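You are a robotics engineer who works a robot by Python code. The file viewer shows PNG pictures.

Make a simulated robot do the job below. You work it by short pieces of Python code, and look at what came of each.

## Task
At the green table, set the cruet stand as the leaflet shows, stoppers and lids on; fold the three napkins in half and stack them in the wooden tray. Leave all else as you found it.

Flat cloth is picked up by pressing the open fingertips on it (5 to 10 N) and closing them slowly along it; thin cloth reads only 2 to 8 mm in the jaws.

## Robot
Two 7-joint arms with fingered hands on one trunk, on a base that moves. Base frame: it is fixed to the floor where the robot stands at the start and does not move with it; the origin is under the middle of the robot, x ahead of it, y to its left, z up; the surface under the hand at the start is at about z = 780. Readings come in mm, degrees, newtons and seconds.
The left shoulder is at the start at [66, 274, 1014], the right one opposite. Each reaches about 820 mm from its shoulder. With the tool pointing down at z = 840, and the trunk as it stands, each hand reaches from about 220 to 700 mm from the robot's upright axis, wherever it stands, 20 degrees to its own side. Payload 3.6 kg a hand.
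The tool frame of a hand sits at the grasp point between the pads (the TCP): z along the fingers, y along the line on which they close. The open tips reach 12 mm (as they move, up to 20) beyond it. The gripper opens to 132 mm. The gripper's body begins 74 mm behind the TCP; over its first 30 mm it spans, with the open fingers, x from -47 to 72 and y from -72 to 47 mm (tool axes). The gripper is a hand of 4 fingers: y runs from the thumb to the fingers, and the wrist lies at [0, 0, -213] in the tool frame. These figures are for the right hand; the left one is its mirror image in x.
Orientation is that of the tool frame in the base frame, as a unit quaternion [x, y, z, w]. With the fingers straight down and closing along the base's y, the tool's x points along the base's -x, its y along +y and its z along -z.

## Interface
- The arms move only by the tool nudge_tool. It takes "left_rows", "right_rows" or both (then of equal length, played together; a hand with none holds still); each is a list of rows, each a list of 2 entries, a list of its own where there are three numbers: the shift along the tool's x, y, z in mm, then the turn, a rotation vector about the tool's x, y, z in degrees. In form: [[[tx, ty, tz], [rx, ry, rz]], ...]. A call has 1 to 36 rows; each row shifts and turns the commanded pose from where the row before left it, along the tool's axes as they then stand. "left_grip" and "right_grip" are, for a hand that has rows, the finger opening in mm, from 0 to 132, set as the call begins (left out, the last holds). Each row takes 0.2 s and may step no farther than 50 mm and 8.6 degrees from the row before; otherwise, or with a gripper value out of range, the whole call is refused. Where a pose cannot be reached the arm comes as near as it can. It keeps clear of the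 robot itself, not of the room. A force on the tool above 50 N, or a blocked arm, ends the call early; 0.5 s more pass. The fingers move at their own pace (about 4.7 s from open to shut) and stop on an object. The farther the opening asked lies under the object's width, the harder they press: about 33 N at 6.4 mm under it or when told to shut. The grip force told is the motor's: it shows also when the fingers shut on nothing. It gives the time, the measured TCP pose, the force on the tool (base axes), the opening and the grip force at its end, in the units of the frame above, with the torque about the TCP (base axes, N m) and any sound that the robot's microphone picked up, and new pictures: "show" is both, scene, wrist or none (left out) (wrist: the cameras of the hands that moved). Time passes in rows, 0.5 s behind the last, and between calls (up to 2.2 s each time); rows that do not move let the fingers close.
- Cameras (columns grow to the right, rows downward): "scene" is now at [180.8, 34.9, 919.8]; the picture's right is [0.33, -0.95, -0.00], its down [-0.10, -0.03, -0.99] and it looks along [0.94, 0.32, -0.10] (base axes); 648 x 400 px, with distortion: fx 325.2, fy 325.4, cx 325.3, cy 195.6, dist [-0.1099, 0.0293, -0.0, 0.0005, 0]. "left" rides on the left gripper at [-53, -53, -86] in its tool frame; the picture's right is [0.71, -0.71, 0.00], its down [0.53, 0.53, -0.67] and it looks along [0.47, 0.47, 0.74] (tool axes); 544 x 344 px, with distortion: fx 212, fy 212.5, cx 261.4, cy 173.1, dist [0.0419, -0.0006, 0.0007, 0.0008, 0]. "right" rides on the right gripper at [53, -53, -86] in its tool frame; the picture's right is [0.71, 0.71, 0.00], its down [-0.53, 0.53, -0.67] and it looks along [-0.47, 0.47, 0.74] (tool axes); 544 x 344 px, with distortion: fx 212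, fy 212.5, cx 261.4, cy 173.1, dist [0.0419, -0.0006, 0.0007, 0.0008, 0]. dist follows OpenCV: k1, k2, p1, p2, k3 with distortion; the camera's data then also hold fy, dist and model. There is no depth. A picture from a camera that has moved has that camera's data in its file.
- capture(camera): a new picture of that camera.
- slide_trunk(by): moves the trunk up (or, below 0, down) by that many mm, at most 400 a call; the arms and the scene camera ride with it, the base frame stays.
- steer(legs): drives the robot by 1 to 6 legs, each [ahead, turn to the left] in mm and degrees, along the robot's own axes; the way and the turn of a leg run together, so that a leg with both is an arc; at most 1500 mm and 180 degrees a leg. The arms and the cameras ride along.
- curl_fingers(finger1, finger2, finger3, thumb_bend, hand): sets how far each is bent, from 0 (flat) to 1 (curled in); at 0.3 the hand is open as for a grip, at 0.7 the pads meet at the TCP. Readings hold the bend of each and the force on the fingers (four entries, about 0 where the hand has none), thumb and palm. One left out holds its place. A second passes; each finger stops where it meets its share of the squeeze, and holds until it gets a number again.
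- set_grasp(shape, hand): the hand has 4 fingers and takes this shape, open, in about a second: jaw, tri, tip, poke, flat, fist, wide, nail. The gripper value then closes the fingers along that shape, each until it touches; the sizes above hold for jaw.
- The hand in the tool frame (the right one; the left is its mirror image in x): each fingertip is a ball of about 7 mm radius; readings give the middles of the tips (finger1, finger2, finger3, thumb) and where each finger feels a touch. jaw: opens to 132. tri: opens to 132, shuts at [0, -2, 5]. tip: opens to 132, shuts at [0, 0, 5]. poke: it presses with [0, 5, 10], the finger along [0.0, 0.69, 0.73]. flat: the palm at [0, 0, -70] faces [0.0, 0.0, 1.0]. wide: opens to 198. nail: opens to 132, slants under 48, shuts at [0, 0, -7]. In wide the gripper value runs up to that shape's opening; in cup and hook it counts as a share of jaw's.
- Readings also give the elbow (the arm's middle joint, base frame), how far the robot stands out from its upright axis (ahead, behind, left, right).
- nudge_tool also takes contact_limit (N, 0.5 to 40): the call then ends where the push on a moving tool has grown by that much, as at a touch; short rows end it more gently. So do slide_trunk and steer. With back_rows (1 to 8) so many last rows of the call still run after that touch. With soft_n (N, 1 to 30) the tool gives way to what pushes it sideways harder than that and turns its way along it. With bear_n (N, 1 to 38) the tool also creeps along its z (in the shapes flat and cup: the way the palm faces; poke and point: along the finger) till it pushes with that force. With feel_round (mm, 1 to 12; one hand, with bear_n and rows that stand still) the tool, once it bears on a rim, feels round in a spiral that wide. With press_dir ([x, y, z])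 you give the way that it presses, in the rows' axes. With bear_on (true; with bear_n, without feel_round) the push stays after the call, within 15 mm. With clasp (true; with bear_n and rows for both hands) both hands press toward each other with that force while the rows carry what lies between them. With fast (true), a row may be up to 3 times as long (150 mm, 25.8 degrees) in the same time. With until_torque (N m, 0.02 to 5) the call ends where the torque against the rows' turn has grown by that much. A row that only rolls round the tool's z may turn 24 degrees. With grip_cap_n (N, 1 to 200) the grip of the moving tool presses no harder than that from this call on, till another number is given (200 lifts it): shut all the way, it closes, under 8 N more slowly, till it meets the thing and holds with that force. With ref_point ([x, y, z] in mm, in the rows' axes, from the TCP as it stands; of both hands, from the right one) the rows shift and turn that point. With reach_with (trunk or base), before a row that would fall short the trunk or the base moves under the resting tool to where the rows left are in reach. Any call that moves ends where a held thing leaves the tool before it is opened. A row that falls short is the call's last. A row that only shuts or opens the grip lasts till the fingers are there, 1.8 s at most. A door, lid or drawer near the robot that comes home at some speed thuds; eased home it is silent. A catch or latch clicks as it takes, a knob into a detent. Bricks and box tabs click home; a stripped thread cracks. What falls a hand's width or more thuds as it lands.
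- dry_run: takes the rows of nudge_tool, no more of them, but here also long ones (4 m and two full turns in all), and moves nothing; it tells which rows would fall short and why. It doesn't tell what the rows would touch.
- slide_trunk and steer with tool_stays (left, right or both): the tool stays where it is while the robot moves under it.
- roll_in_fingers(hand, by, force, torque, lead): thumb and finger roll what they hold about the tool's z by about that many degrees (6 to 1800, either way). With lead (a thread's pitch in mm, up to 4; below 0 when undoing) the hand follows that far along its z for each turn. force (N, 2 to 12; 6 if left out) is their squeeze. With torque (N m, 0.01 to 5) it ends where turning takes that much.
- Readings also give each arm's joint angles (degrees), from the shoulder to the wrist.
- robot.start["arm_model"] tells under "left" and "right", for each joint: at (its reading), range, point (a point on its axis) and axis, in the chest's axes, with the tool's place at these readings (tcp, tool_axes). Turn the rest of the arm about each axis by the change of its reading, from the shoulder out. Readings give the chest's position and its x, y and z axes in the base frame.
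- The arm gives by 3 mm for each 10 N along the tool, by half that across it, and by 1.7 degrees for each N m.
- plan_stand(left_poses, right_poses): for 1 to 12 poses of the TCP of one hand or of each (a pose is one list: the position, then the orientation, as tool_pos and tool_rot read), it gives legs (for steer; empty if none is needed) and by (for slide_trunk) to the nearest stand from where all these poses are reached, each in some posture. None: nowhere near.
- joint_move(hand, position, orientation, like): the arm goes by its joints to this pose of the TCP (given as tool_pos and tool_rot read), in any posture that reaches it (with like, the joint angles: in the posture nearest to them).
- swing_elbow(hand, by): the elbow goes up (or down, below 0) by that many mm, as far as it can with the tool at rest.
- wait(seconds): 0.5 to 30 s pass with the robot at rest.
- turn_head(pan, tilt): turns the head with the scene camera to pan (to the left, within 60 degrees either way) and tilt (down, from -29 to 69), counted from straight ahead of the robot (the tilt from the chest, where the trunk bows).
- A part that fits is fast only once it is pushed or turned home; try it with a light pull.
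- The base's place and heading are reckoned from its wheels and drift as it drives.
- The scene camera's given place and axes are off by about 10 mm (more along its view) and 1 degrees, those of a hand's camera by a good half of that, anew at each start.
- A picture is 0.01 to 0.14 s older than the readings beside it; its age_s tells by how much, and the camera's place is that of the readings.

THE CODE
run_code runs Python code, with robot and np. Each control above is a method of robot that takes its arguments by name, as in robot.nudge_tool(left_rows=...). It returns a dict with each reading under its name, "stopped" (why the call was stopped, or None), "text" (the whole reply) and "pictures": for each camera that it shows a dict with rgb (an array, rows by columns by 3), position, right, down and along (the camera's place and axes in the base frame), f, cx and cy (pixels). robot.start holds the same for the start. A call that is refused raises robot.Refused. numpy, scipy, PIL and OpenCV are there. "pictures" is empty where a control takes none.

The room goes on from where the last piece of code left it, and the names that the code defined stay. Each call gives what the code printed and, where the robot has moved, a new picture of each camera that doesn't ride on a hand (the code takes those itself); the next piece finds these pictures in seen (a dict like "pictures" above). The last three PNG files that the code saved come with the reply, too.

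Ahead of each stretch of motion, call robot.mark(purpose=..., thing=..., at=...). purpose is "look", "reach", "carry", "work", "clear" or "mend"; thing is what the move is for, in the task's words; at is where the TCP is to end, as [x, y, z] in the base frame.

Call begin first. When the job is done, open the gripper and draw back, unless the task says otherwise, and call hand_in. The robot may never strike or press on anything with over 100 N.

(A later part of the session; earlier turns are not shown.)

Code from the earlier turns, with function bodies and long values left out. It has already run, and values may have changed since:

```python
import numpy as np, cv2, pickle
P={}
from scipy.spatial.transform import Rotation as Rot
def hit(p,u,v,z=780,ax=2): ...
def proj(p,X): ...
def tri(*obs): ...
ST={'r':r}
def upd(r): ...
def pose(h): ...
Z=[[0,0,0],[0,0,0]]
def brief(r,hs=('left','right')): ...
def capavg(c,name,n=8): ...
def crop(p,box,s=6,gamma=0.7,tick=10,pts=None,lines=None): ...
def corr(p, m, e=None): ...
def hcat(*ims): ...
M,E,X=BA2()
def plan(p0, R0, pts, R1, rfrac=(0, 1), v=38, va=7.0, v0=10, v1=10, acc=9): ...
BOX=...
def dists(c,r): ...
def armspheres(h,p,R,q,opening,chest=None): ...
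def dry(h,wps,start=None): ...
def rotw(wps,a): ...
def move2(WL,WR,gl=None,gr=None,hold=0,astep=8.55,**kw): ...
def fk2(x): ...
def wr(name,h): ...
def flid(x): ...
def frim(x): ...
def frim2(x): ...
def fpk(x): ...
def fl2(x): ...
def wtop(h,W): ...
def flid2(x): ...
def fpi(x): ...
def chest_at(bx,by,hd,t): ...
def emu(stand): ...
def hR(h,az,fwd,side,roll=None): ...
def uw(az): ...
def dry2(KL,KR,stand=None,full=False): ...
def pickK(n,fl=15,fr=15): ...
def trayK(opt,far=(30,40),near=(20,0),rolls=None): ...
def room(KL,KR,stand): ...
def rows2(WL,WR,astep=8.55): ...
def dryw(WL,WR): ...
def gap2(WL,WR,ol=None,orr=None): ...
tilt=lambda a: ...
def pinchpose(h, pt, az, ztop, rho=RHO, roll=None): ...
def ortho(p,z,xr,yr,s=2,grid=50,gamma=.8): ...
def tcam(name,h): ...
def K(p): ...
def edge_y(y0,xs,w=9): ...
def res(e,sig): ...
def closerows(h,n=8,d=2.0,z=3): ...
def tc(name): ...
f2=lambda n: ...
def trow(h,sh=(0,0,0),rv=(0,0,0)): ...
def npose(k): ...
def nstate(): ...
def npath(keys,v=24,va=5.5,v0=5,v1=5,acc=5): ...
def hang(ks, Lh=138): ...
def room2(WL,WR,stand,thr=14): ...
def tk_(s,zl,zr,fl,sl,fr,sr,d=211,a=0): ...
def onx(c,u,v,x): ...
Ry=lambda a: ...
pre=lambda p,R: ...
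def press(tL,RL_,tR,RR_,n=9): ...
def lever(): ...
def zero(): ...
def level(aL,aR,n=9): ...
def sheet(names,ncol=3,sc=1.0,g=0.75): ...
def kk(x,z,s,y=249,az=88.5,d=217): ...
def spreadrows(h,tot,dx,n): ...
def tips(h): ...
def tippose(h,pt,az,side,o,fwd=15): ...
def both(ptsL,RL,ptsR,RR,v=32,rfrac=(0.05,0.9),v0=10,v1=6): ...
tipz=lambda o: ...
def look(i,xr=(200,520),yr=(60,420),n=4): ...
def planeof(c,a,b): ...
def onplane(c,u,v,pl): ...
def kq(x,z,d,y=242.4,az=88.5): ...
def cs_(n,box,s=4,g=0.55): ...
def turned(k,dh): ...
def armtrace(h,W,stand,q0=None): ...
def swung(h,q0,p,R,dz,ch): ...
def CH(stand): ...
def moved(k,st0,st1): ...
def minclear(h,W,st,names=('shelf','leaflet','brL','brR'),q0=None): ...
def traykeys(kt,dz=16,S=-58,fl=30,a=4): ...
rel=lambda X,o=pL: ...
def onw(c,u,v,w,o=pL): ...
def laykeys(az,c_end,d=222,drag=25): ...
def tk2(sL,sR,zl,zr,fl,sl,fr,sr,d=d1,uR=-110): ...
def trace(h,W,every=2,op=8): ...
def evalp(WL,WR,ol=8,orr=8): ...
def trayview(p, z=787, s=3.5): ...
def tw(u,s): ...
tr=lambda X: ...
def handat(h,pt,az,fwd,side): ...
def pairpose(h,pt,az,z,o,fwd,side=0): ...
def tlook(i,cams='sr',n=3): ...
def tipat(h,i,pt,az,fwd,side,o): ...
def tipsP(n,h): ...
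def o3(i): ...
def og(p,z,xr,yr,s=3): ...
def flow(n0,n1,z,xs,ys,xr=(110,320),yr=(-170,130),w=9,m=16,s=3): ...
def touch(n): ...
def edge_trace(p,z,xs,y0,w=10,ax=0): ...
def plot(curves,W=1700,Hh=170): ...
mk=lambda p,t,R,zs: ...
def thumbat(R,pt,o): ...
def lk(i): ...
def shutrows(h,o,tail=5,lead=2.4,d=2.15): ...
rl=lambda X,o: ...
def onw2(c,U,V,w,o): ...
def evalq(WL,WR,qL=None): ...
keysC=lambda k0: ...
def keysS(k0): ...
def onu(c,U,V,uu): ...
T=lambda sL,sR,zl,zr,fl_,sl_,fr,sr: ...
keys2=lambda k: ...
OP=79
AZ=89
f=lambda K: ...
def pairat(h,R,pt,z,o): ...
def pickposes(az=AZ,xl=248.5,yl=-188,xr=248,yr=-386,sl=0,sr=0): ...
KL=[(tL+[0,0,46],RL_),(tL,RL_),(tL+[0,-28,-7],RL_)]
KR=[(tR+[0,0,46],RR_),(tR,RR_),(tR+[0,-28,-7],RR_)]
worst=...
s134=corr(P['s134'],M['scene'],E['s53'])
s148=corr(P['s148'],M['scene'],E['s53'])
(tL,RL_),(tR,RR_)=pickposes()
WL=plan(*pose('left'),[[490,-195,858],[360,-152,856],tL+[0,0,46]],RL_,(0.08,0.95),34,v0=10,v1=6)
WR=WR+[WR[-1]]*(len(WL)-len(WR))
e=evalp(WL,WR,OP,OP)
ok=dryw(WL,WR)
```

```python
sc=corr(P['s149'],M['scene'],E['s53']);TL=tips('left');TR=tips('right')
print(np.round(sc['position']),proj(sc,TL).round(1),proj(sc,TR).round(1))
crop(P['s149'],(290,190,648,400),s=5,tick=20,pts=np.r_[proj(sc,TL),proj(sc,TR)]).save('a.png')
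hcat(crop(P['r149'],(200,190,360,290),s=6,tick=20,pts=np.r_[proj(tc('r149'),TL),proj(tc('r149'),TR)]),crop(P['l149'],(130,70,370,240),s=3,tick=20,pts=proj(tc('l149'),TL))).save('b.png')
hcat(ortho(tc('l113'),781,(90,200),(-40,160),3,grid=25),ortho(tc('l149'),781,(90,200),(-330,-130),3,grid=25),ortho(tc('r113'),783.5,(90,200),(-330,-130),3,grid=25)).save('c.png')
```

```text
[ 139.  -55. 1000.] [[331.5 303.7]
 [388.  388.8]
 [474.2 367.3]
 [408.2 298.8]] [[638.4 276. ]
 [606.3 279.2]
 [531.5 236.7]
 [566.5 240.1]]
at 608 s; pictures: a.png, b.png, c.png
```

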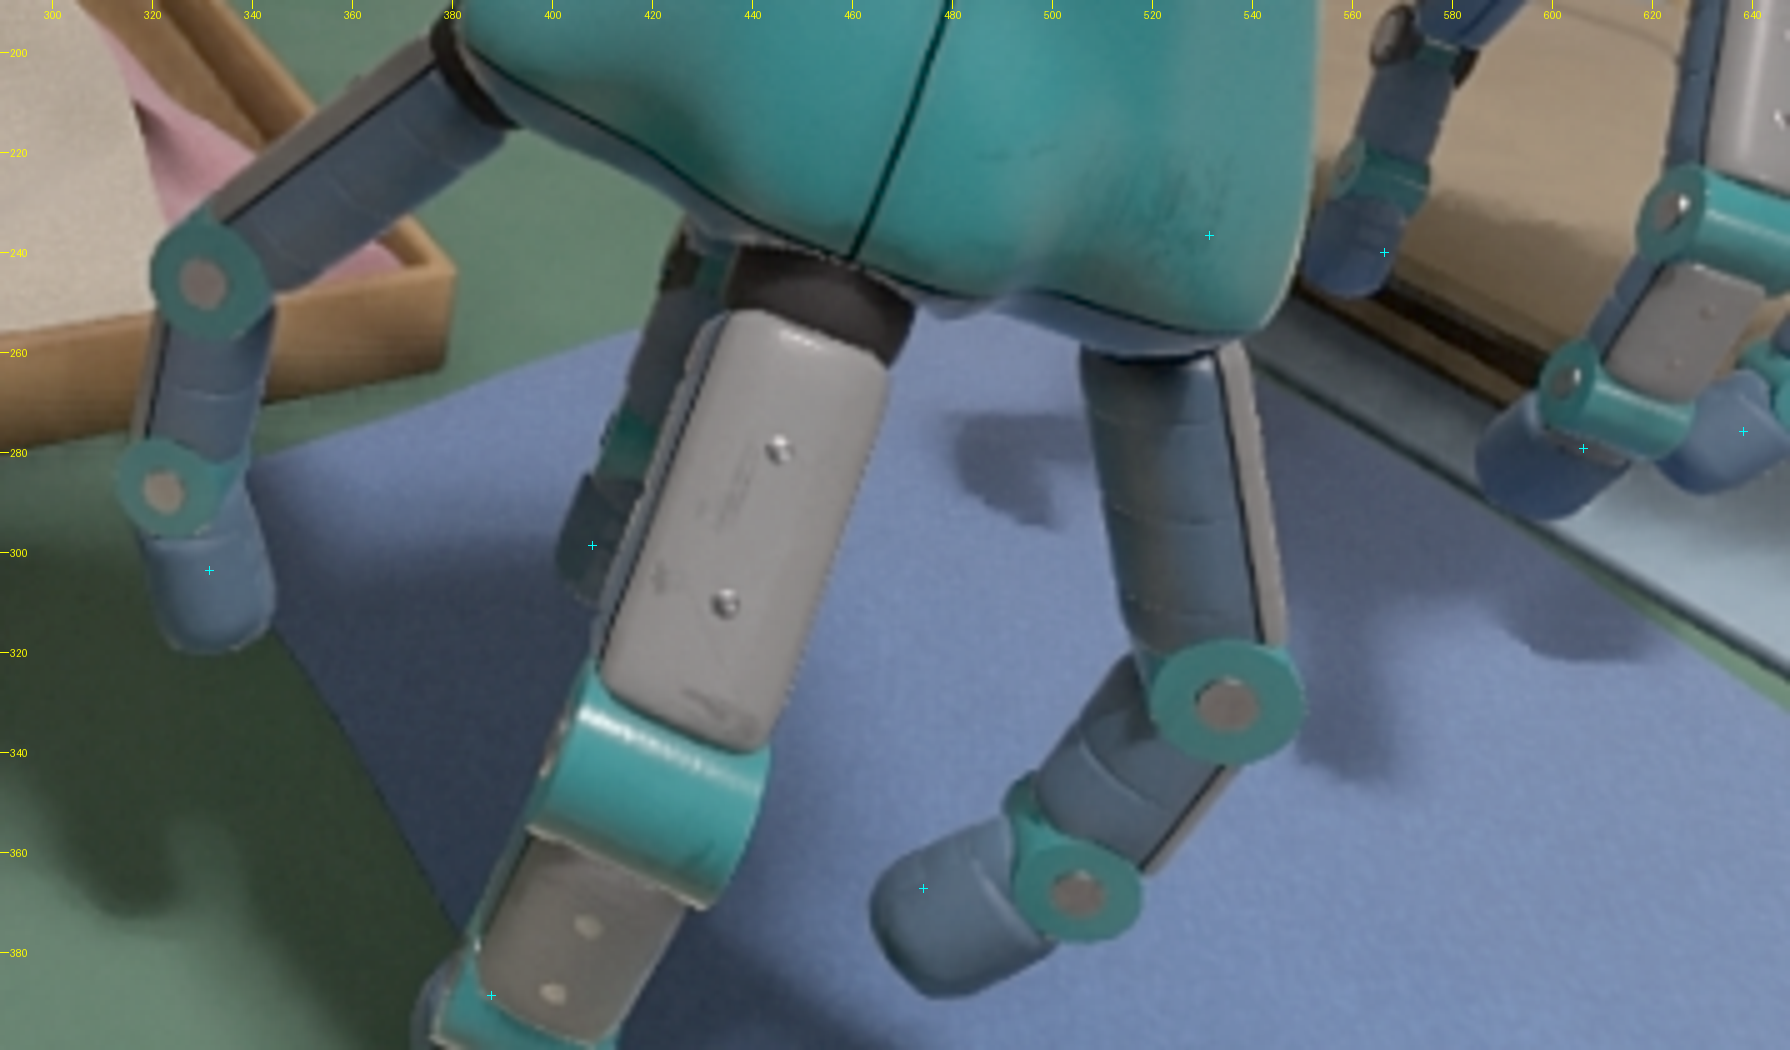

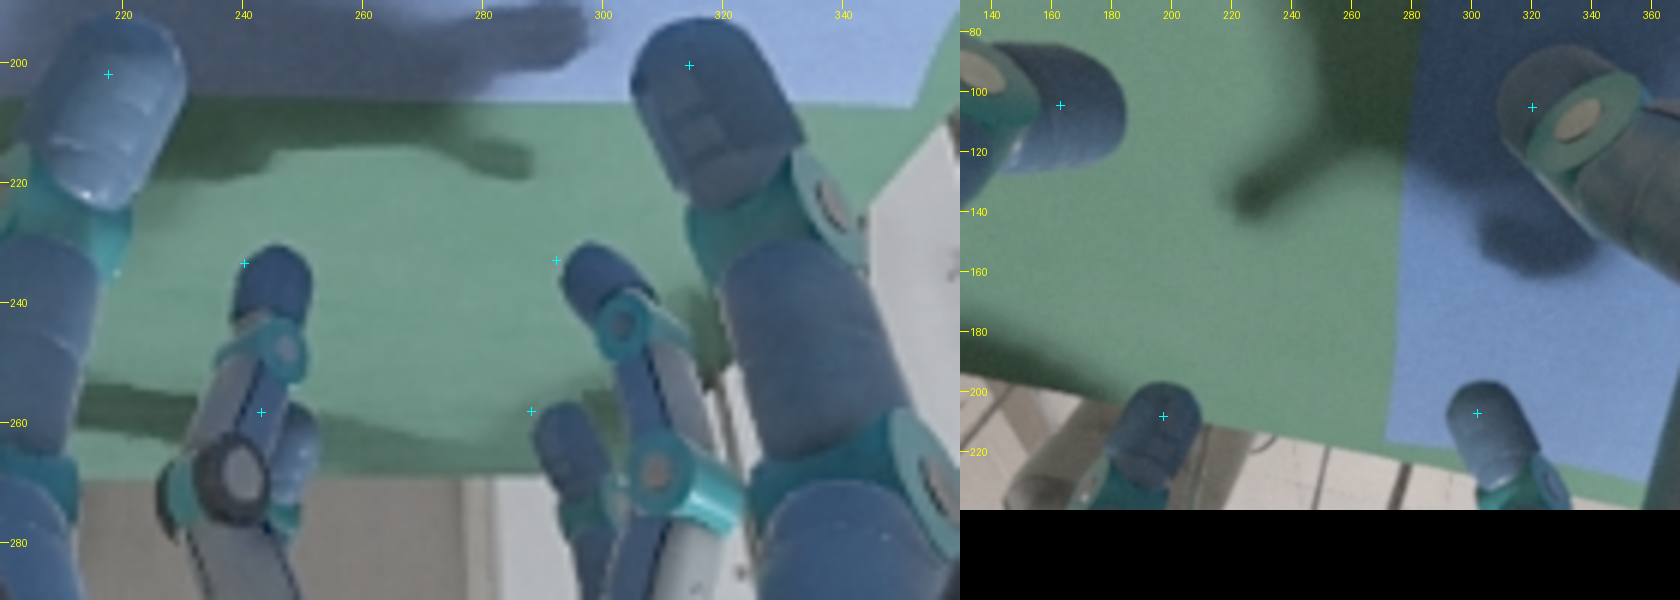

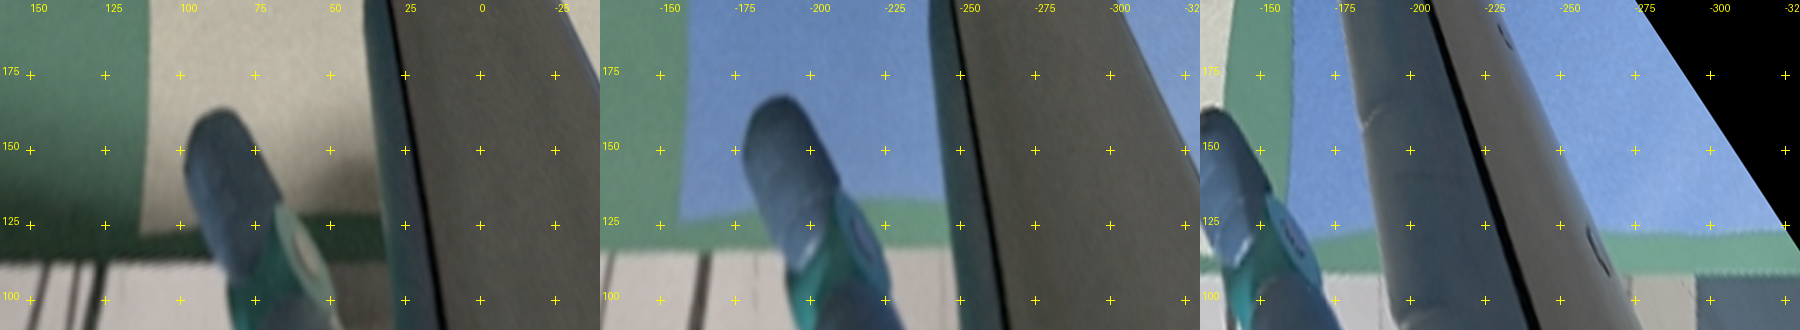

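```python
(tL,RL_),(tR,RR_)=pickposes(az=89,xl=255,yl=-186,xr=244,yr=-386)
u,w=uw(AZ)
RR_=Rot.from_rotvec(np.radians(-0.0)*u)*RR_
pl,pr=pose('left')[0],pose('right')[0]
mk=lambda p,t,R:[(t+(p-t)*[f,f,0]+[0,0,z],R) for f,z in((.6,38),(.2,25),(0,13),(0,6))]
WL,WR=mk(pl,tL,RL_),mk(pr,tR,RR_);assert dryw(WL,WR)
robot.mark(purpose='reach',thing='blue napkin',at=[round(float(v)) for v in tL])
r=move2(WL,WR,hold=1);F0=zero()
look(150,None,n=4);print(tips('left'),tips('right'))
hcat(ortho(tc('l150'),781,(100,400),(-280,-130),3,grid=25),ortho(tc('r150'),783.5,(100,400),(-440,-140),3,grid=25)).save('o.png')
```

```text
4 rows: every row is in reach
t 609.7 stopped None
left [252.6, -154.7, 805.2] [-0.37, 0.92, 0.12, 0.051] F [0.8, 0.3, 0.5] T [-0.08, 0.13, 0.04] open 78.3 g 0.1 ff [0.1, 0.1, 0.1, 0.0, 0.0, 0.1] q [92.4, 4.7, -87.8, 81.2, -85.5, 88.6, 70.2] elb [352.0, 52.0, 1088.0]
right [249.1, -357.8, 809.0] [-0.372, 0.919, 0.123, 0.052] F [0.3, 0.3, -0.4] T [-0.03, 0.04, 0.03] open 78.3 g 0.0 ff [0.0, 0.0, 0.1, 0.0, 0.0, 0.0] q [58.9, 64.2, -63.5, 109.9, 91.2, -74.7, -102.0] elb [-4.1, -552.0, 1055.2]
["left joints allow a turn about the tool's z of: [240.0, -100.0]", "right joints allow a turn about the tool's z of: [270.0, -70.0]"]
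[[ 289.2 -123.3  812.1]
 [ 223.9 -123.   812.6]
 [ 222.5 -185.   795.2]
 [ 287.6 -185.4  795. ]] [[ 211.5 -384.2  796.1]
 [ 212.8 -321.7  813.4]
 [ 278.1 -322.9  814.2]
 [ 276.3 -385.5  795.2]]
at 610 s; pictures: scene, h.png, s.png, o.png
```

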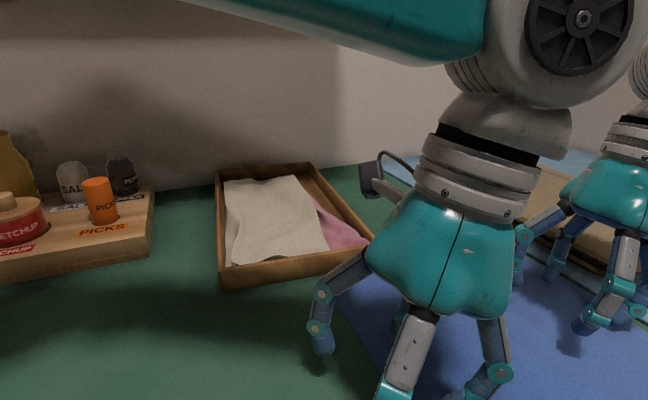

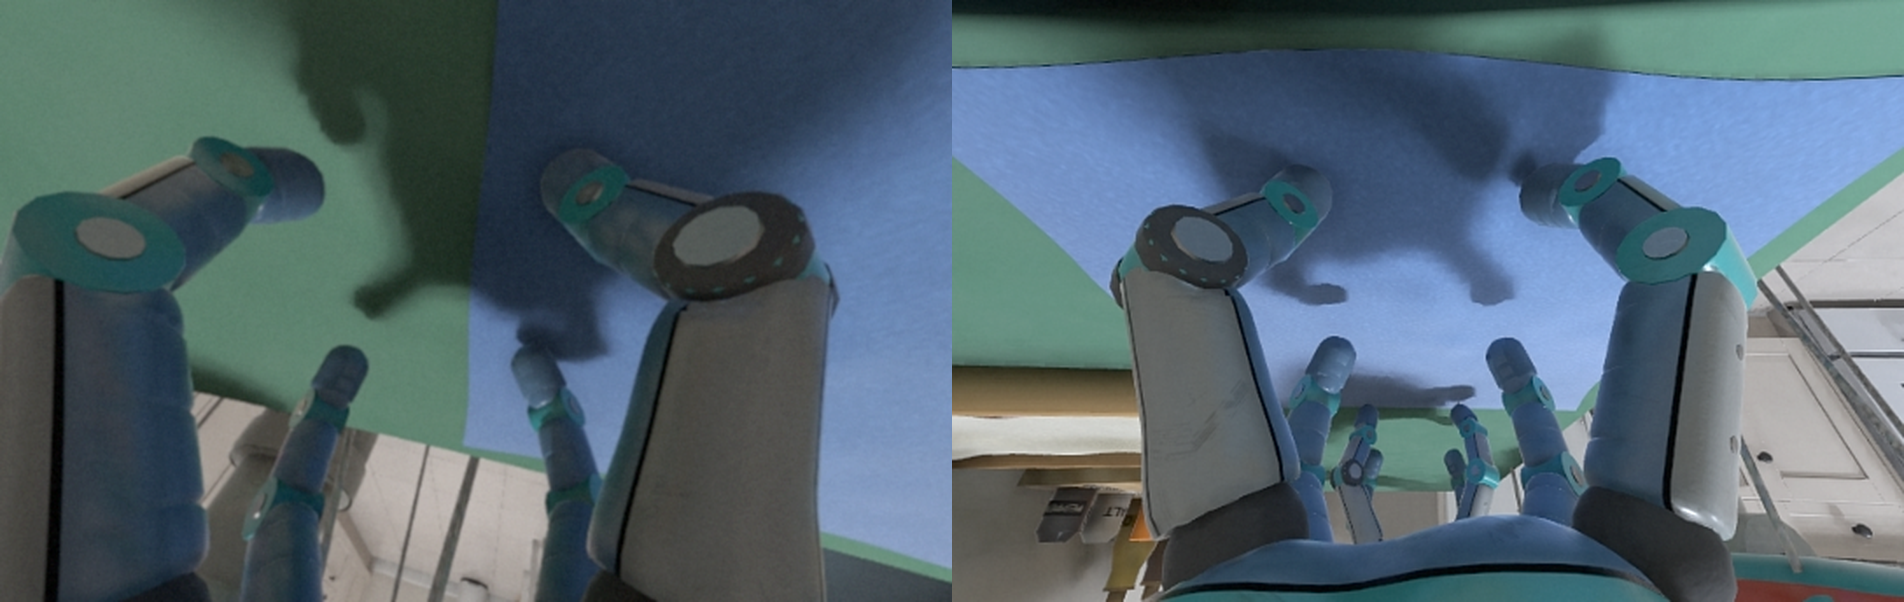

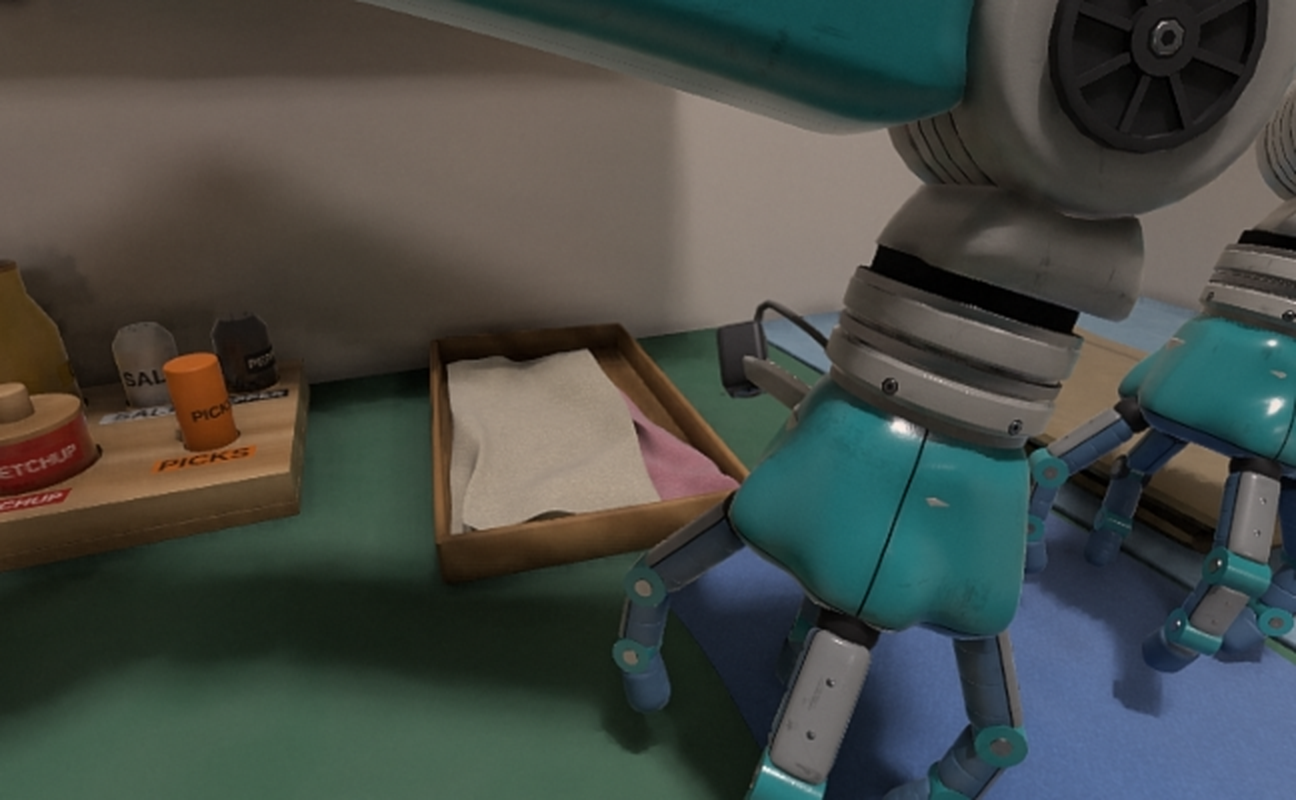

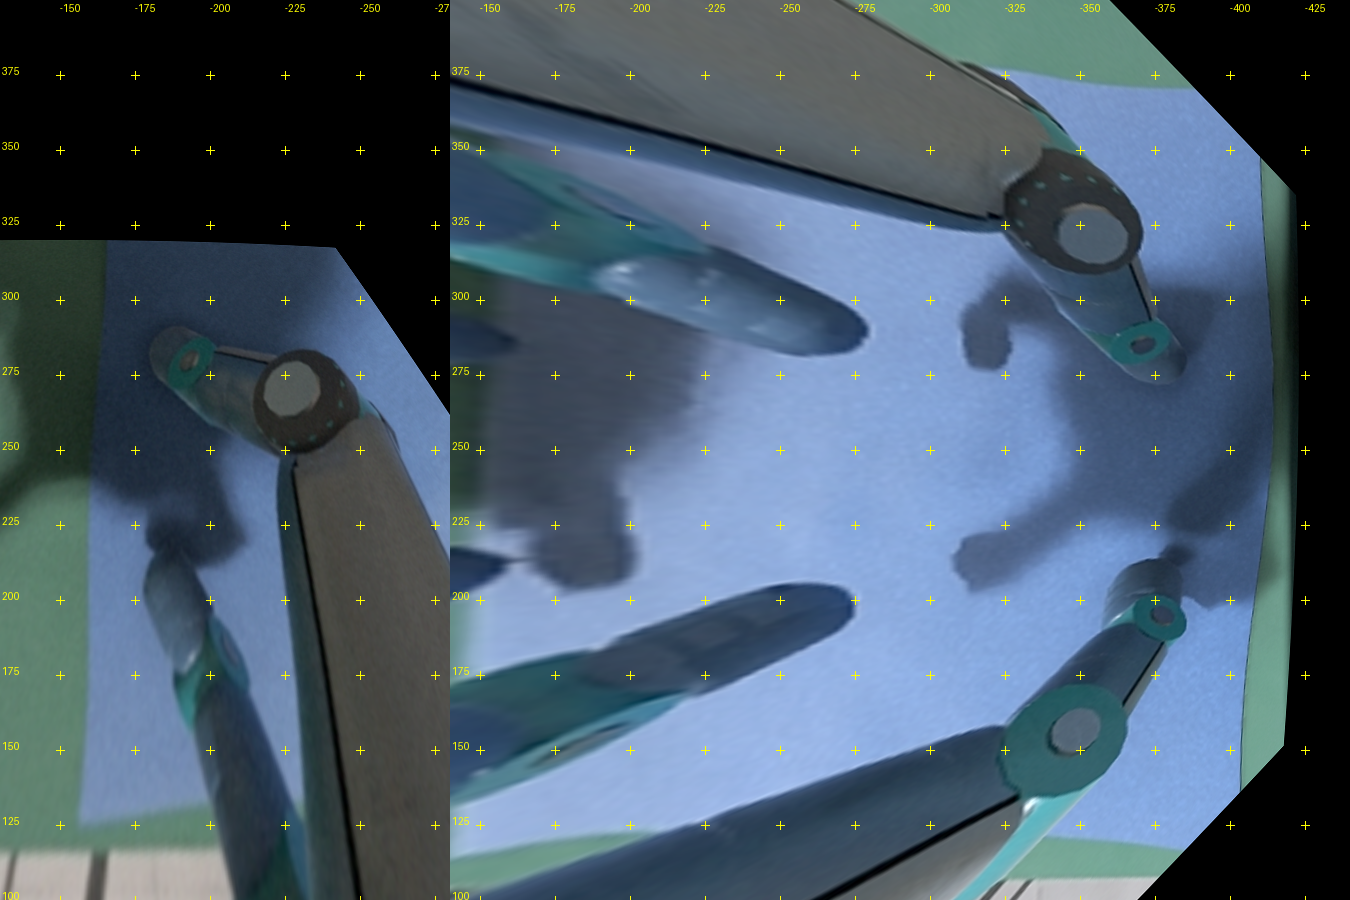

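```python
u,w=uw(AZ)
print(Rot.from_rotvec(np.radians(1)*u).apply([33,0,0]))
rl=[trow('left',sh=(0,-1.3,-2.5)),trow('left',sh=(0,0,-1.5))]+[Z]*4
rr=[trow('right',sh=(0,-2,-2),rv=u*-0.4),trow('right',sh=(0,0,-1))]+[Z]*4
r=upd(robot.nudge_tool(left_rows=rl,right_rows=rr,bear_n=7));brief(r);lever();print(r.get('left_touch'),r.get('right_touch'));print(tips('left'),tips('right'),F0)
```

```text
[32.99  0.   -0.58]
t 611.4 stopped None
left [251.4, -155.1, 798.4] [-0.369, 0.921, 0.116, 0.048] F [0.3, 1.0, 9.1] T [-0.34, 0.3, -0.01] open 77.8 g 0.1 ff [0.0, 0.1, 2.1, 0.1, 0.5, 0.0] q [91.7, 4.5, -88.2, 81.0, -86.2, 87.7, 69.9] elb [351.9, 51.9, 1083.1]
right [249.0, -359.3, 805.5] [-0.373, 0.919, 0.116, 0.052] F [-0.8, -0.4, 8.5] T [-0.35, 0.27, 0.03] open 78.9 g 0.1 ff [4.8, 0.0, 0.0, 0.0, 0.0, 0.0] q [58.7, 64.0, -63.8, 109.7, 90.2, -74.5, -102.0] elb [-4.2, -550.9, 1054.0]
["left joints allow a turn about the tool's z of: [240.0, -100.0]", "right joints allow a turn about the tool's z of: [270.0, -70.0]"]
load off the middle toward the far tip, mm (left,right): [-18.4 -23.5]
[None, None, [45.8, -3.5, 12.9], [3.4, -49.6, 11.7]] [[47.0, -4.4, 13.1], None, None, None]
[[ 288.1 -123.8  804.8]
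 [ 222.8 -123.3  805.6]
 [ 222.3 -184.9  789.1]
 [ 286.3 -186.   788.4]] [[ 211.5 -385.9  792.8]
 [ 212.7 -323.2  809.3]
 [ 277.9 -324.3  810.4]
 [ 276.4 -387.7  793.1]] {'left': (array([0.8, 0.3, 0.5]), array([-0.08,  0.13,  0.04])), 'right': (array([ 0.3,  0.3, -0.4]), array([-0.03,  0.04,  0.03]))}
at 611 s; pictures: scene
```

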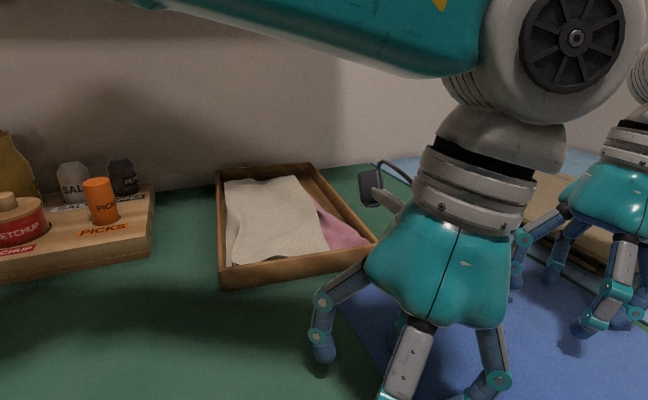

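```python
lv=level(0.25,0.8,7);r=ST['r'];print(r.get('left_touch'),r.get('right_touch'));print(tips('left'),tips('right'))
```

```text
t 612.7 stopped None
left [251.9, -154.7, 798.9] [-0.37, 0.92, 0.117, 0.046] F [0.7, 1.1, 7.6] T [-0.24, 0.3, 0.0] open 78.5 g 0.0 ff [0.0, 0.1, 2.4, 0.0, 0.0, 0.0] q [91.7, 4.7, -88.1, 81.0, -86.1, 87.8, 69.8] elb [351.9, 52.9, 1083.0]
right [249.2, -359.4, 805.3] [-0.371, 0.92, 0.118, 0.049] F [-0.1, 0.5, 6.3] T [-0.31, 0.16, 0.0] open 78.8 g 0.0 ff [3.1, 0.0, 0.1, 0.0, 0.4, 0.1] q [58.8, 63.9, -63.8, 109.4, 90.6, -74.7, -102.1] elb [-2.8, -551.0, 1053.9]
["left joints allow a turn about the tool's z of: [240.0, -100.0]", "right joints allow a turn about the tool's z of: [270.0, -70.0]"]
load off the middle toward the far tip, mm (left,right): [-23.3 -16.3]
[None, None, [47.7, -4.4, 13.2], None] [[46.8, -4.2, 12.8], None, None, [4.3, -50.4, 12.3]]
[[ 288.5 -123.3  805.2]
 [ 223.2 -123.   806.2]
 [ 221.9 -186.1  789.5]
 [ 286.8 -185.5  788.8]] [[ 211.5 -385.9  792.8]
 [ 213.  -323.2  809.4]
 [ 278.3 -324.5  810. ]
 [ 276.3 -387.9  792.6]]
at 613 s; pictures: scene
```

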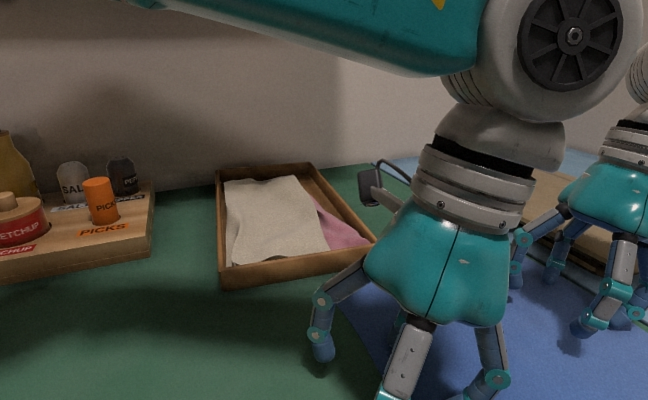

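```python
lv=level(0.55,0.35,7.5);r=ST['r'];print(r.get('left_touch'),r.get('right_touch'));print(tips('left'),tips('right'))
```

```text
t 613.7 stopped None
left [252.2, -154.3, 798.7] [-0.369, 0.92, 0.119, 0.045] F [2.0, 1.0, 8.8] T [-0.27, 0.12, 0.02] open 78.5 g 0.1 ff [0.0, 0.0, 1.8, 0.0, 0.7, 0.0] q [91.6, 4.6, -88.1, 80.6, -85.9, 87.9, 69.5] elb [352.0, 52.1, 1082.8]
right [249.7, -359.3, 805.1] [-0.37, 0.92, 0.118, 0.047] F [0.1, 0.6, 7.9] T [-0.34, 0.08, -0.02] open 78.1 g 0.0 ff [2.4, 0.0, 0.0, 0.1, 1.6, 0.1] q [59.0, 63.6, -64.0, 109.1, 90.5, -75.1, -101.8] elb [-1.9, -549.9, 1053.0]
["left joints allow a turn about the tool's z of: [240.0, -100.0]", "right joints allow a turn about the tool's z of: [270.0, -70.0]"]
load off the middle toward the far tip, mm (left,right): [-0.4 -3.8]
[None, None, [47.8, -3.5, 12.6], [3.4, -50.1, 12.8]] [[47.3, -3.4, 13.4], None, None, [4.2, -49.8, 11.8]]
[[ 288.9 -122.9  805. ]
 [ 223.6 -122.6  806.3]
 [ 222.1 -185.6  789.3]
 [ 287.  -185.1  788.4]] [[ 211.9 -385.7  792.8]
 [ 213.6 -323.   809.2]
 [ 278.8 -324.5  809.6]
 [ 276.8 -387.9  792.3]]
at 614 s; pictures: scene
```

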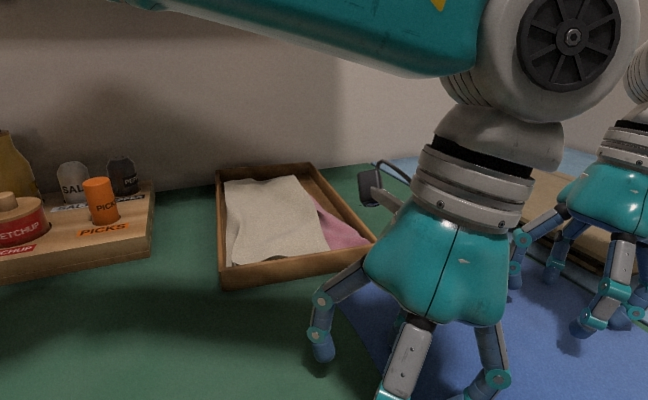

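```python
robot.mark(purpose='work',thing='blue napkin',at=[252,-184,792])
r=upd(robot.nudge_tool(left_rows=shutrows('left',79),right_rows=shutrows('right',79),left_grip=0,right_grip=0,bear_n=7));brief(r);print(r['left_fingertips'],r['right_fingertips'],tips('left'),tips('right'))
look(151,None,n=1)
hcat(ortho(tc('l151'),781,(100,400),(-280,-130),3,grid=25),ortho(tc('r151'),783.5,(100,400),(-440,-140),3,grid=25)).save('o.png')
```

```text
t 617.6 stopped None
left [252.1, -182.8, 793.6] [-0.37, 0.92, 0.122, 0.044] F [1.0, -1.4, 5.7] T [0.02, 0.1, 0.01] open 0.0 g 33.3 ff [0.0, 0.1, 0.0, 0.0, 0.0, 0.1] q [92.0, -1.0, -87.8, 70.5, -85.3, 88.5, 65.0] elb [331.0, 30.9, 1076.7]
right [248.8, -387.7, 799.8] [-0.371, 0.92, 0.122, 0.047] F [-1.0, -0.5, 5.3] T [-0.06, -0.02, 0.01] open 0.0 g 31.2 ff [0.0, 0.0, 0.0, 0.0, 0.0, 0.1] q [57.5, 65.6, -63.2, 105.7, 92.4, -74.8, -107.9] elb [-12.9, -555.1, 1054.9]
["left joints allow a turn about the tool's z of: [230.0, -100.0]", "right joints allow a turn about the tool's z of: [280.0, -60.0]"]
[[-5.5, 0.2, 10.8], [-0.4, 3.1, 9.3], [6.1, 0.2, 3.9], [-0.2, -2.5, 3.9]] [[5.2, -0.3, 4.5], [0.0, -2.7, 7.1], [-5.8, -0.1, 10.9], [0.2, -8.4, 5.4]] [[ 259.1 -177.2  787.6]
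 [ 253.5 -179.   788.8]
 [ 250.8 -186.7  792.3]
 [ 257.2 -184.4  792.9]] [[ 240.7 -387.7  795.2]
 [ 246.1 -385.2  793.1]
 [ 248.5 -378.6  791. ]
 [ 250.  -389.8  793.7]]
at 618 s; pictures: scene, h.png, s.png, o.png
```

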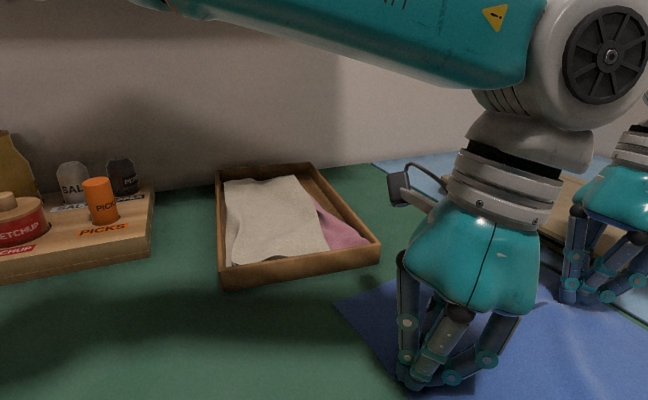

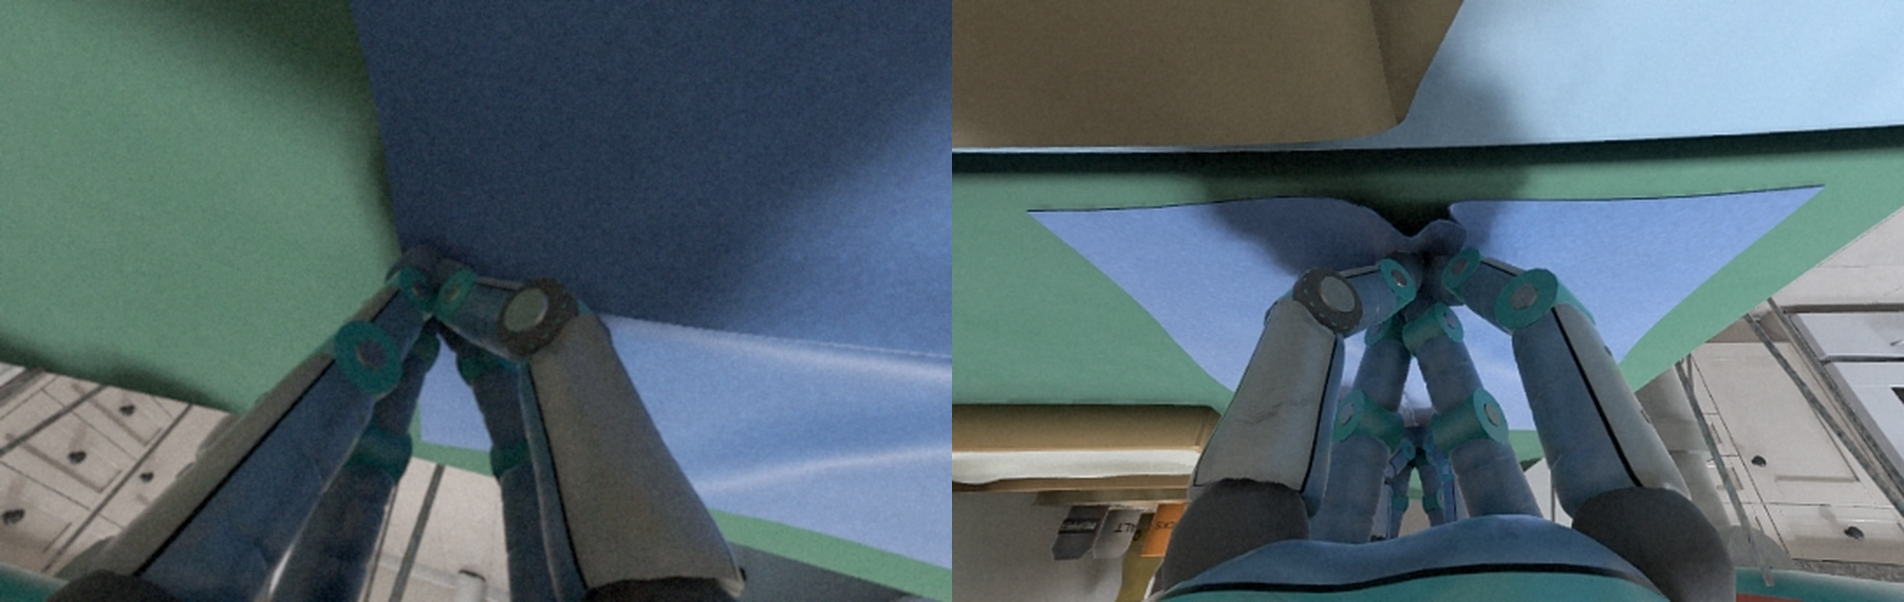

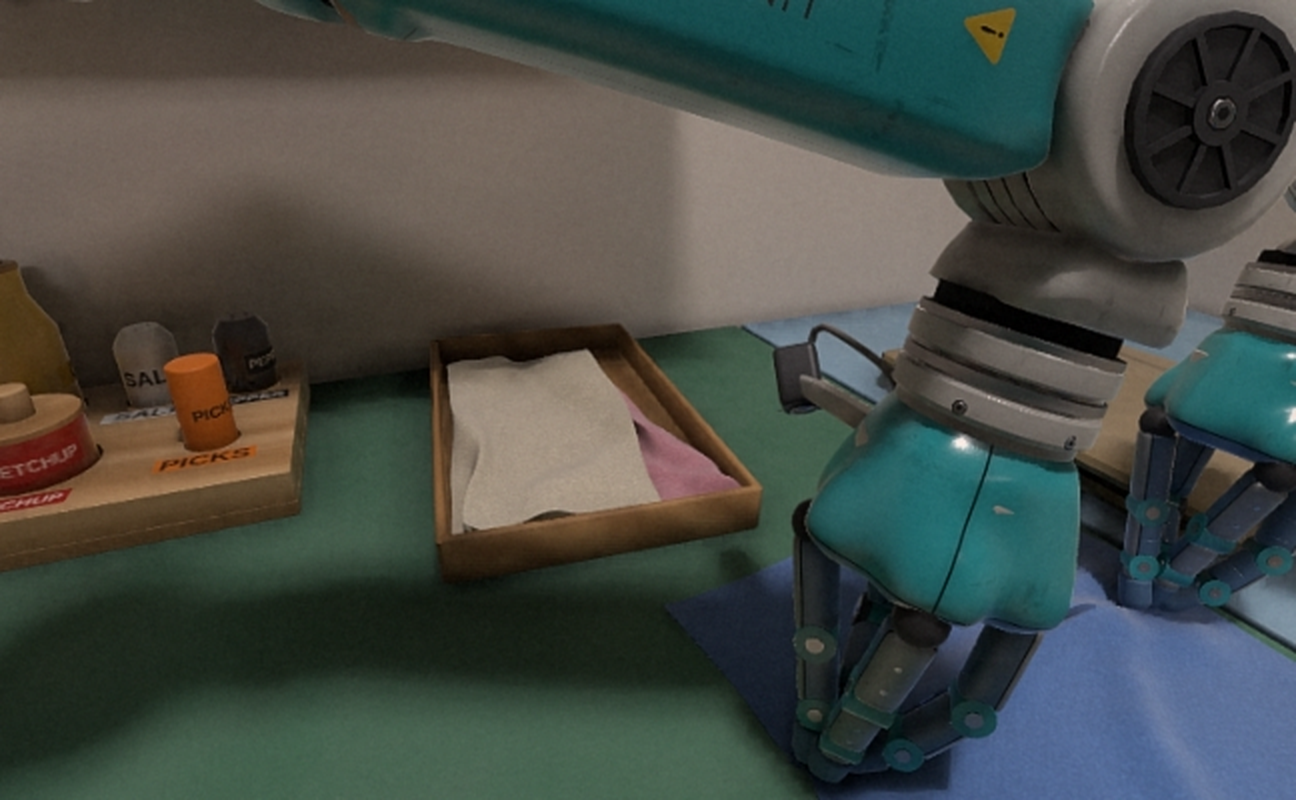

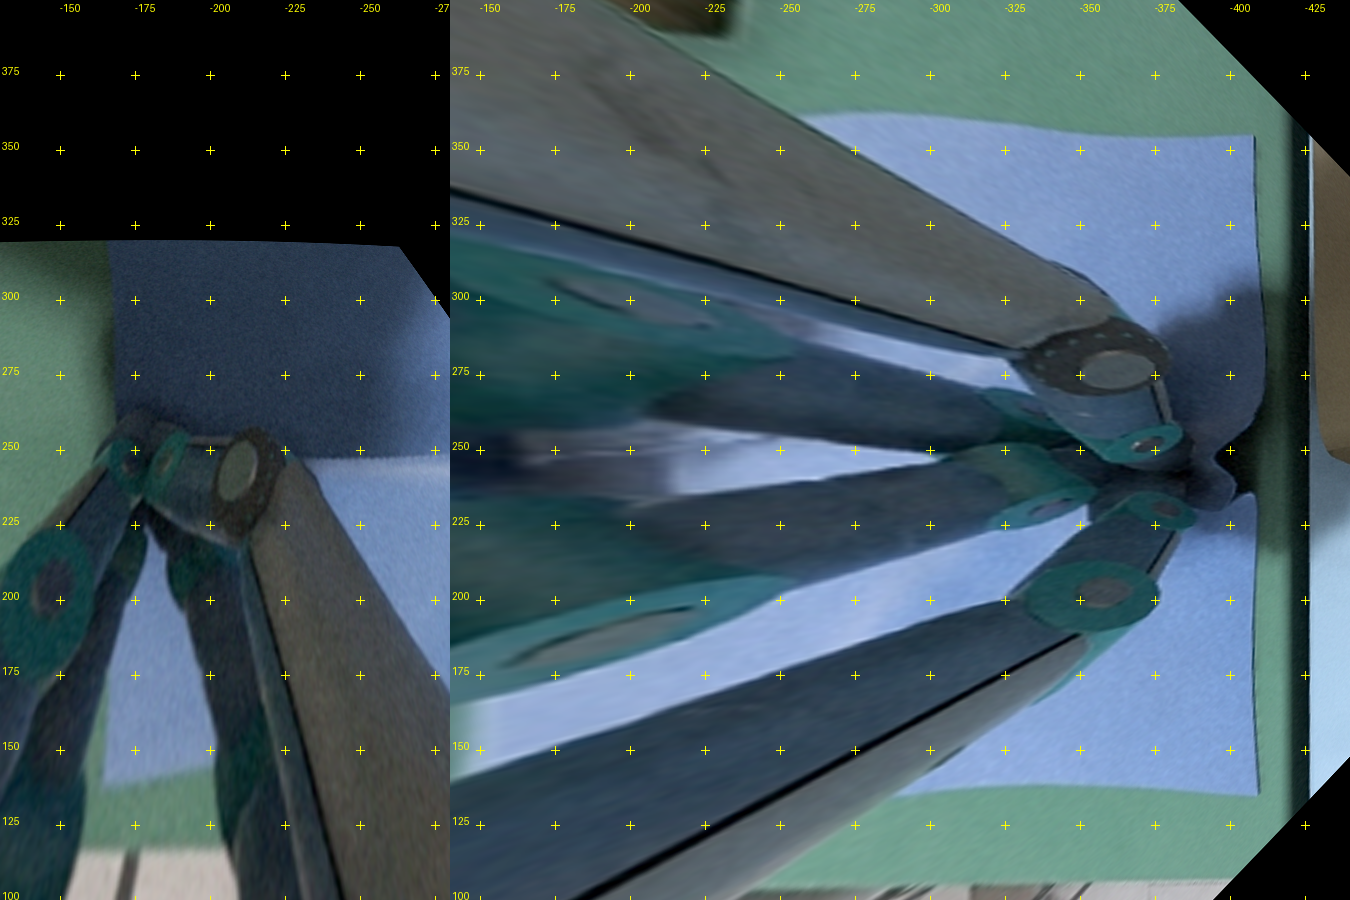

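```python
pl,Rl=pose('left');pr,Rr=pose('right');print(nstate().round(1))
robot.mark(purpose='work',thing='blue napkin',at=[255,-184,846])
zs=[(3,0),(7,0),(13,0),(21,1),(31,2),(42,4),(52,6)]
WL=[(pl+[d,0,z],Rl) for z,d in zs];WR=[(pr+[d,z/52*2,z],Rr) for z,d in zs];assert dryw(WL,WR)
r=move2(WL,WR)
look(152,None,n=1);print(nstate().round(1),r['left_fingertips'],r['right_fingertips'])
```

```text
[ 249.8 -282.7   86.9  201.7  790.3  793.7   14.8    1.4   15.     1.1]
7 rows: every row is in reach
t 619.5 stopped None
left [258.9, -182.1, 843.8] [-0.37, 0.92, 0.122, 0.043] F [0.6, 0.1, 0.7] T [-0.06, 0.11, 0.02] open 2.1 g 0.0 ff [0.0, 0.0, 0.0, 0.0, 0.1, 0.0] q [96.4, 2.3, -83.9, 73.6, -81.8, 92.4, 65.5] elb [340.1, 36.1, 1106.9]
right [255.3, -385.8, 849.6] [-0.371, 0.919, 0.123, 0.047] F [0.1, 0.5, -0.5] T [-0.07, 0.02, 0.03] open 1.9 g 2.8 ff [0.0, 0.0, 0.1, 0.1, 0.0, 0.1] q [61.8, 67.1, -60.2, 107.0, 96.9, -79.8, -106.1] elb [-8.9, -556.0, 1076.0]
["left joints allow a turn about the tool's z of: [230.0, -100.0]", "right joints allow a turn about the tool's z of: [280.0, -60.0]"]
[ 256.4 -281.4   86.8  200.5  840.5  843.5   14.8    1.5   15.1    1.2] [[-7.3, 0.7, 6.8], [0.0, 6.1, 5.7], [10.6, 0.2, 4.2], [0.3, -5.4, 3.6]] [[9.3, -0.4, 3.5], [0.2, 1.2, 3.3], [-8.7, 0.5, 7.5], [0.2, -7.7, 5.3]]
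at 620 s; pictures: scene, h.png, s.png
```

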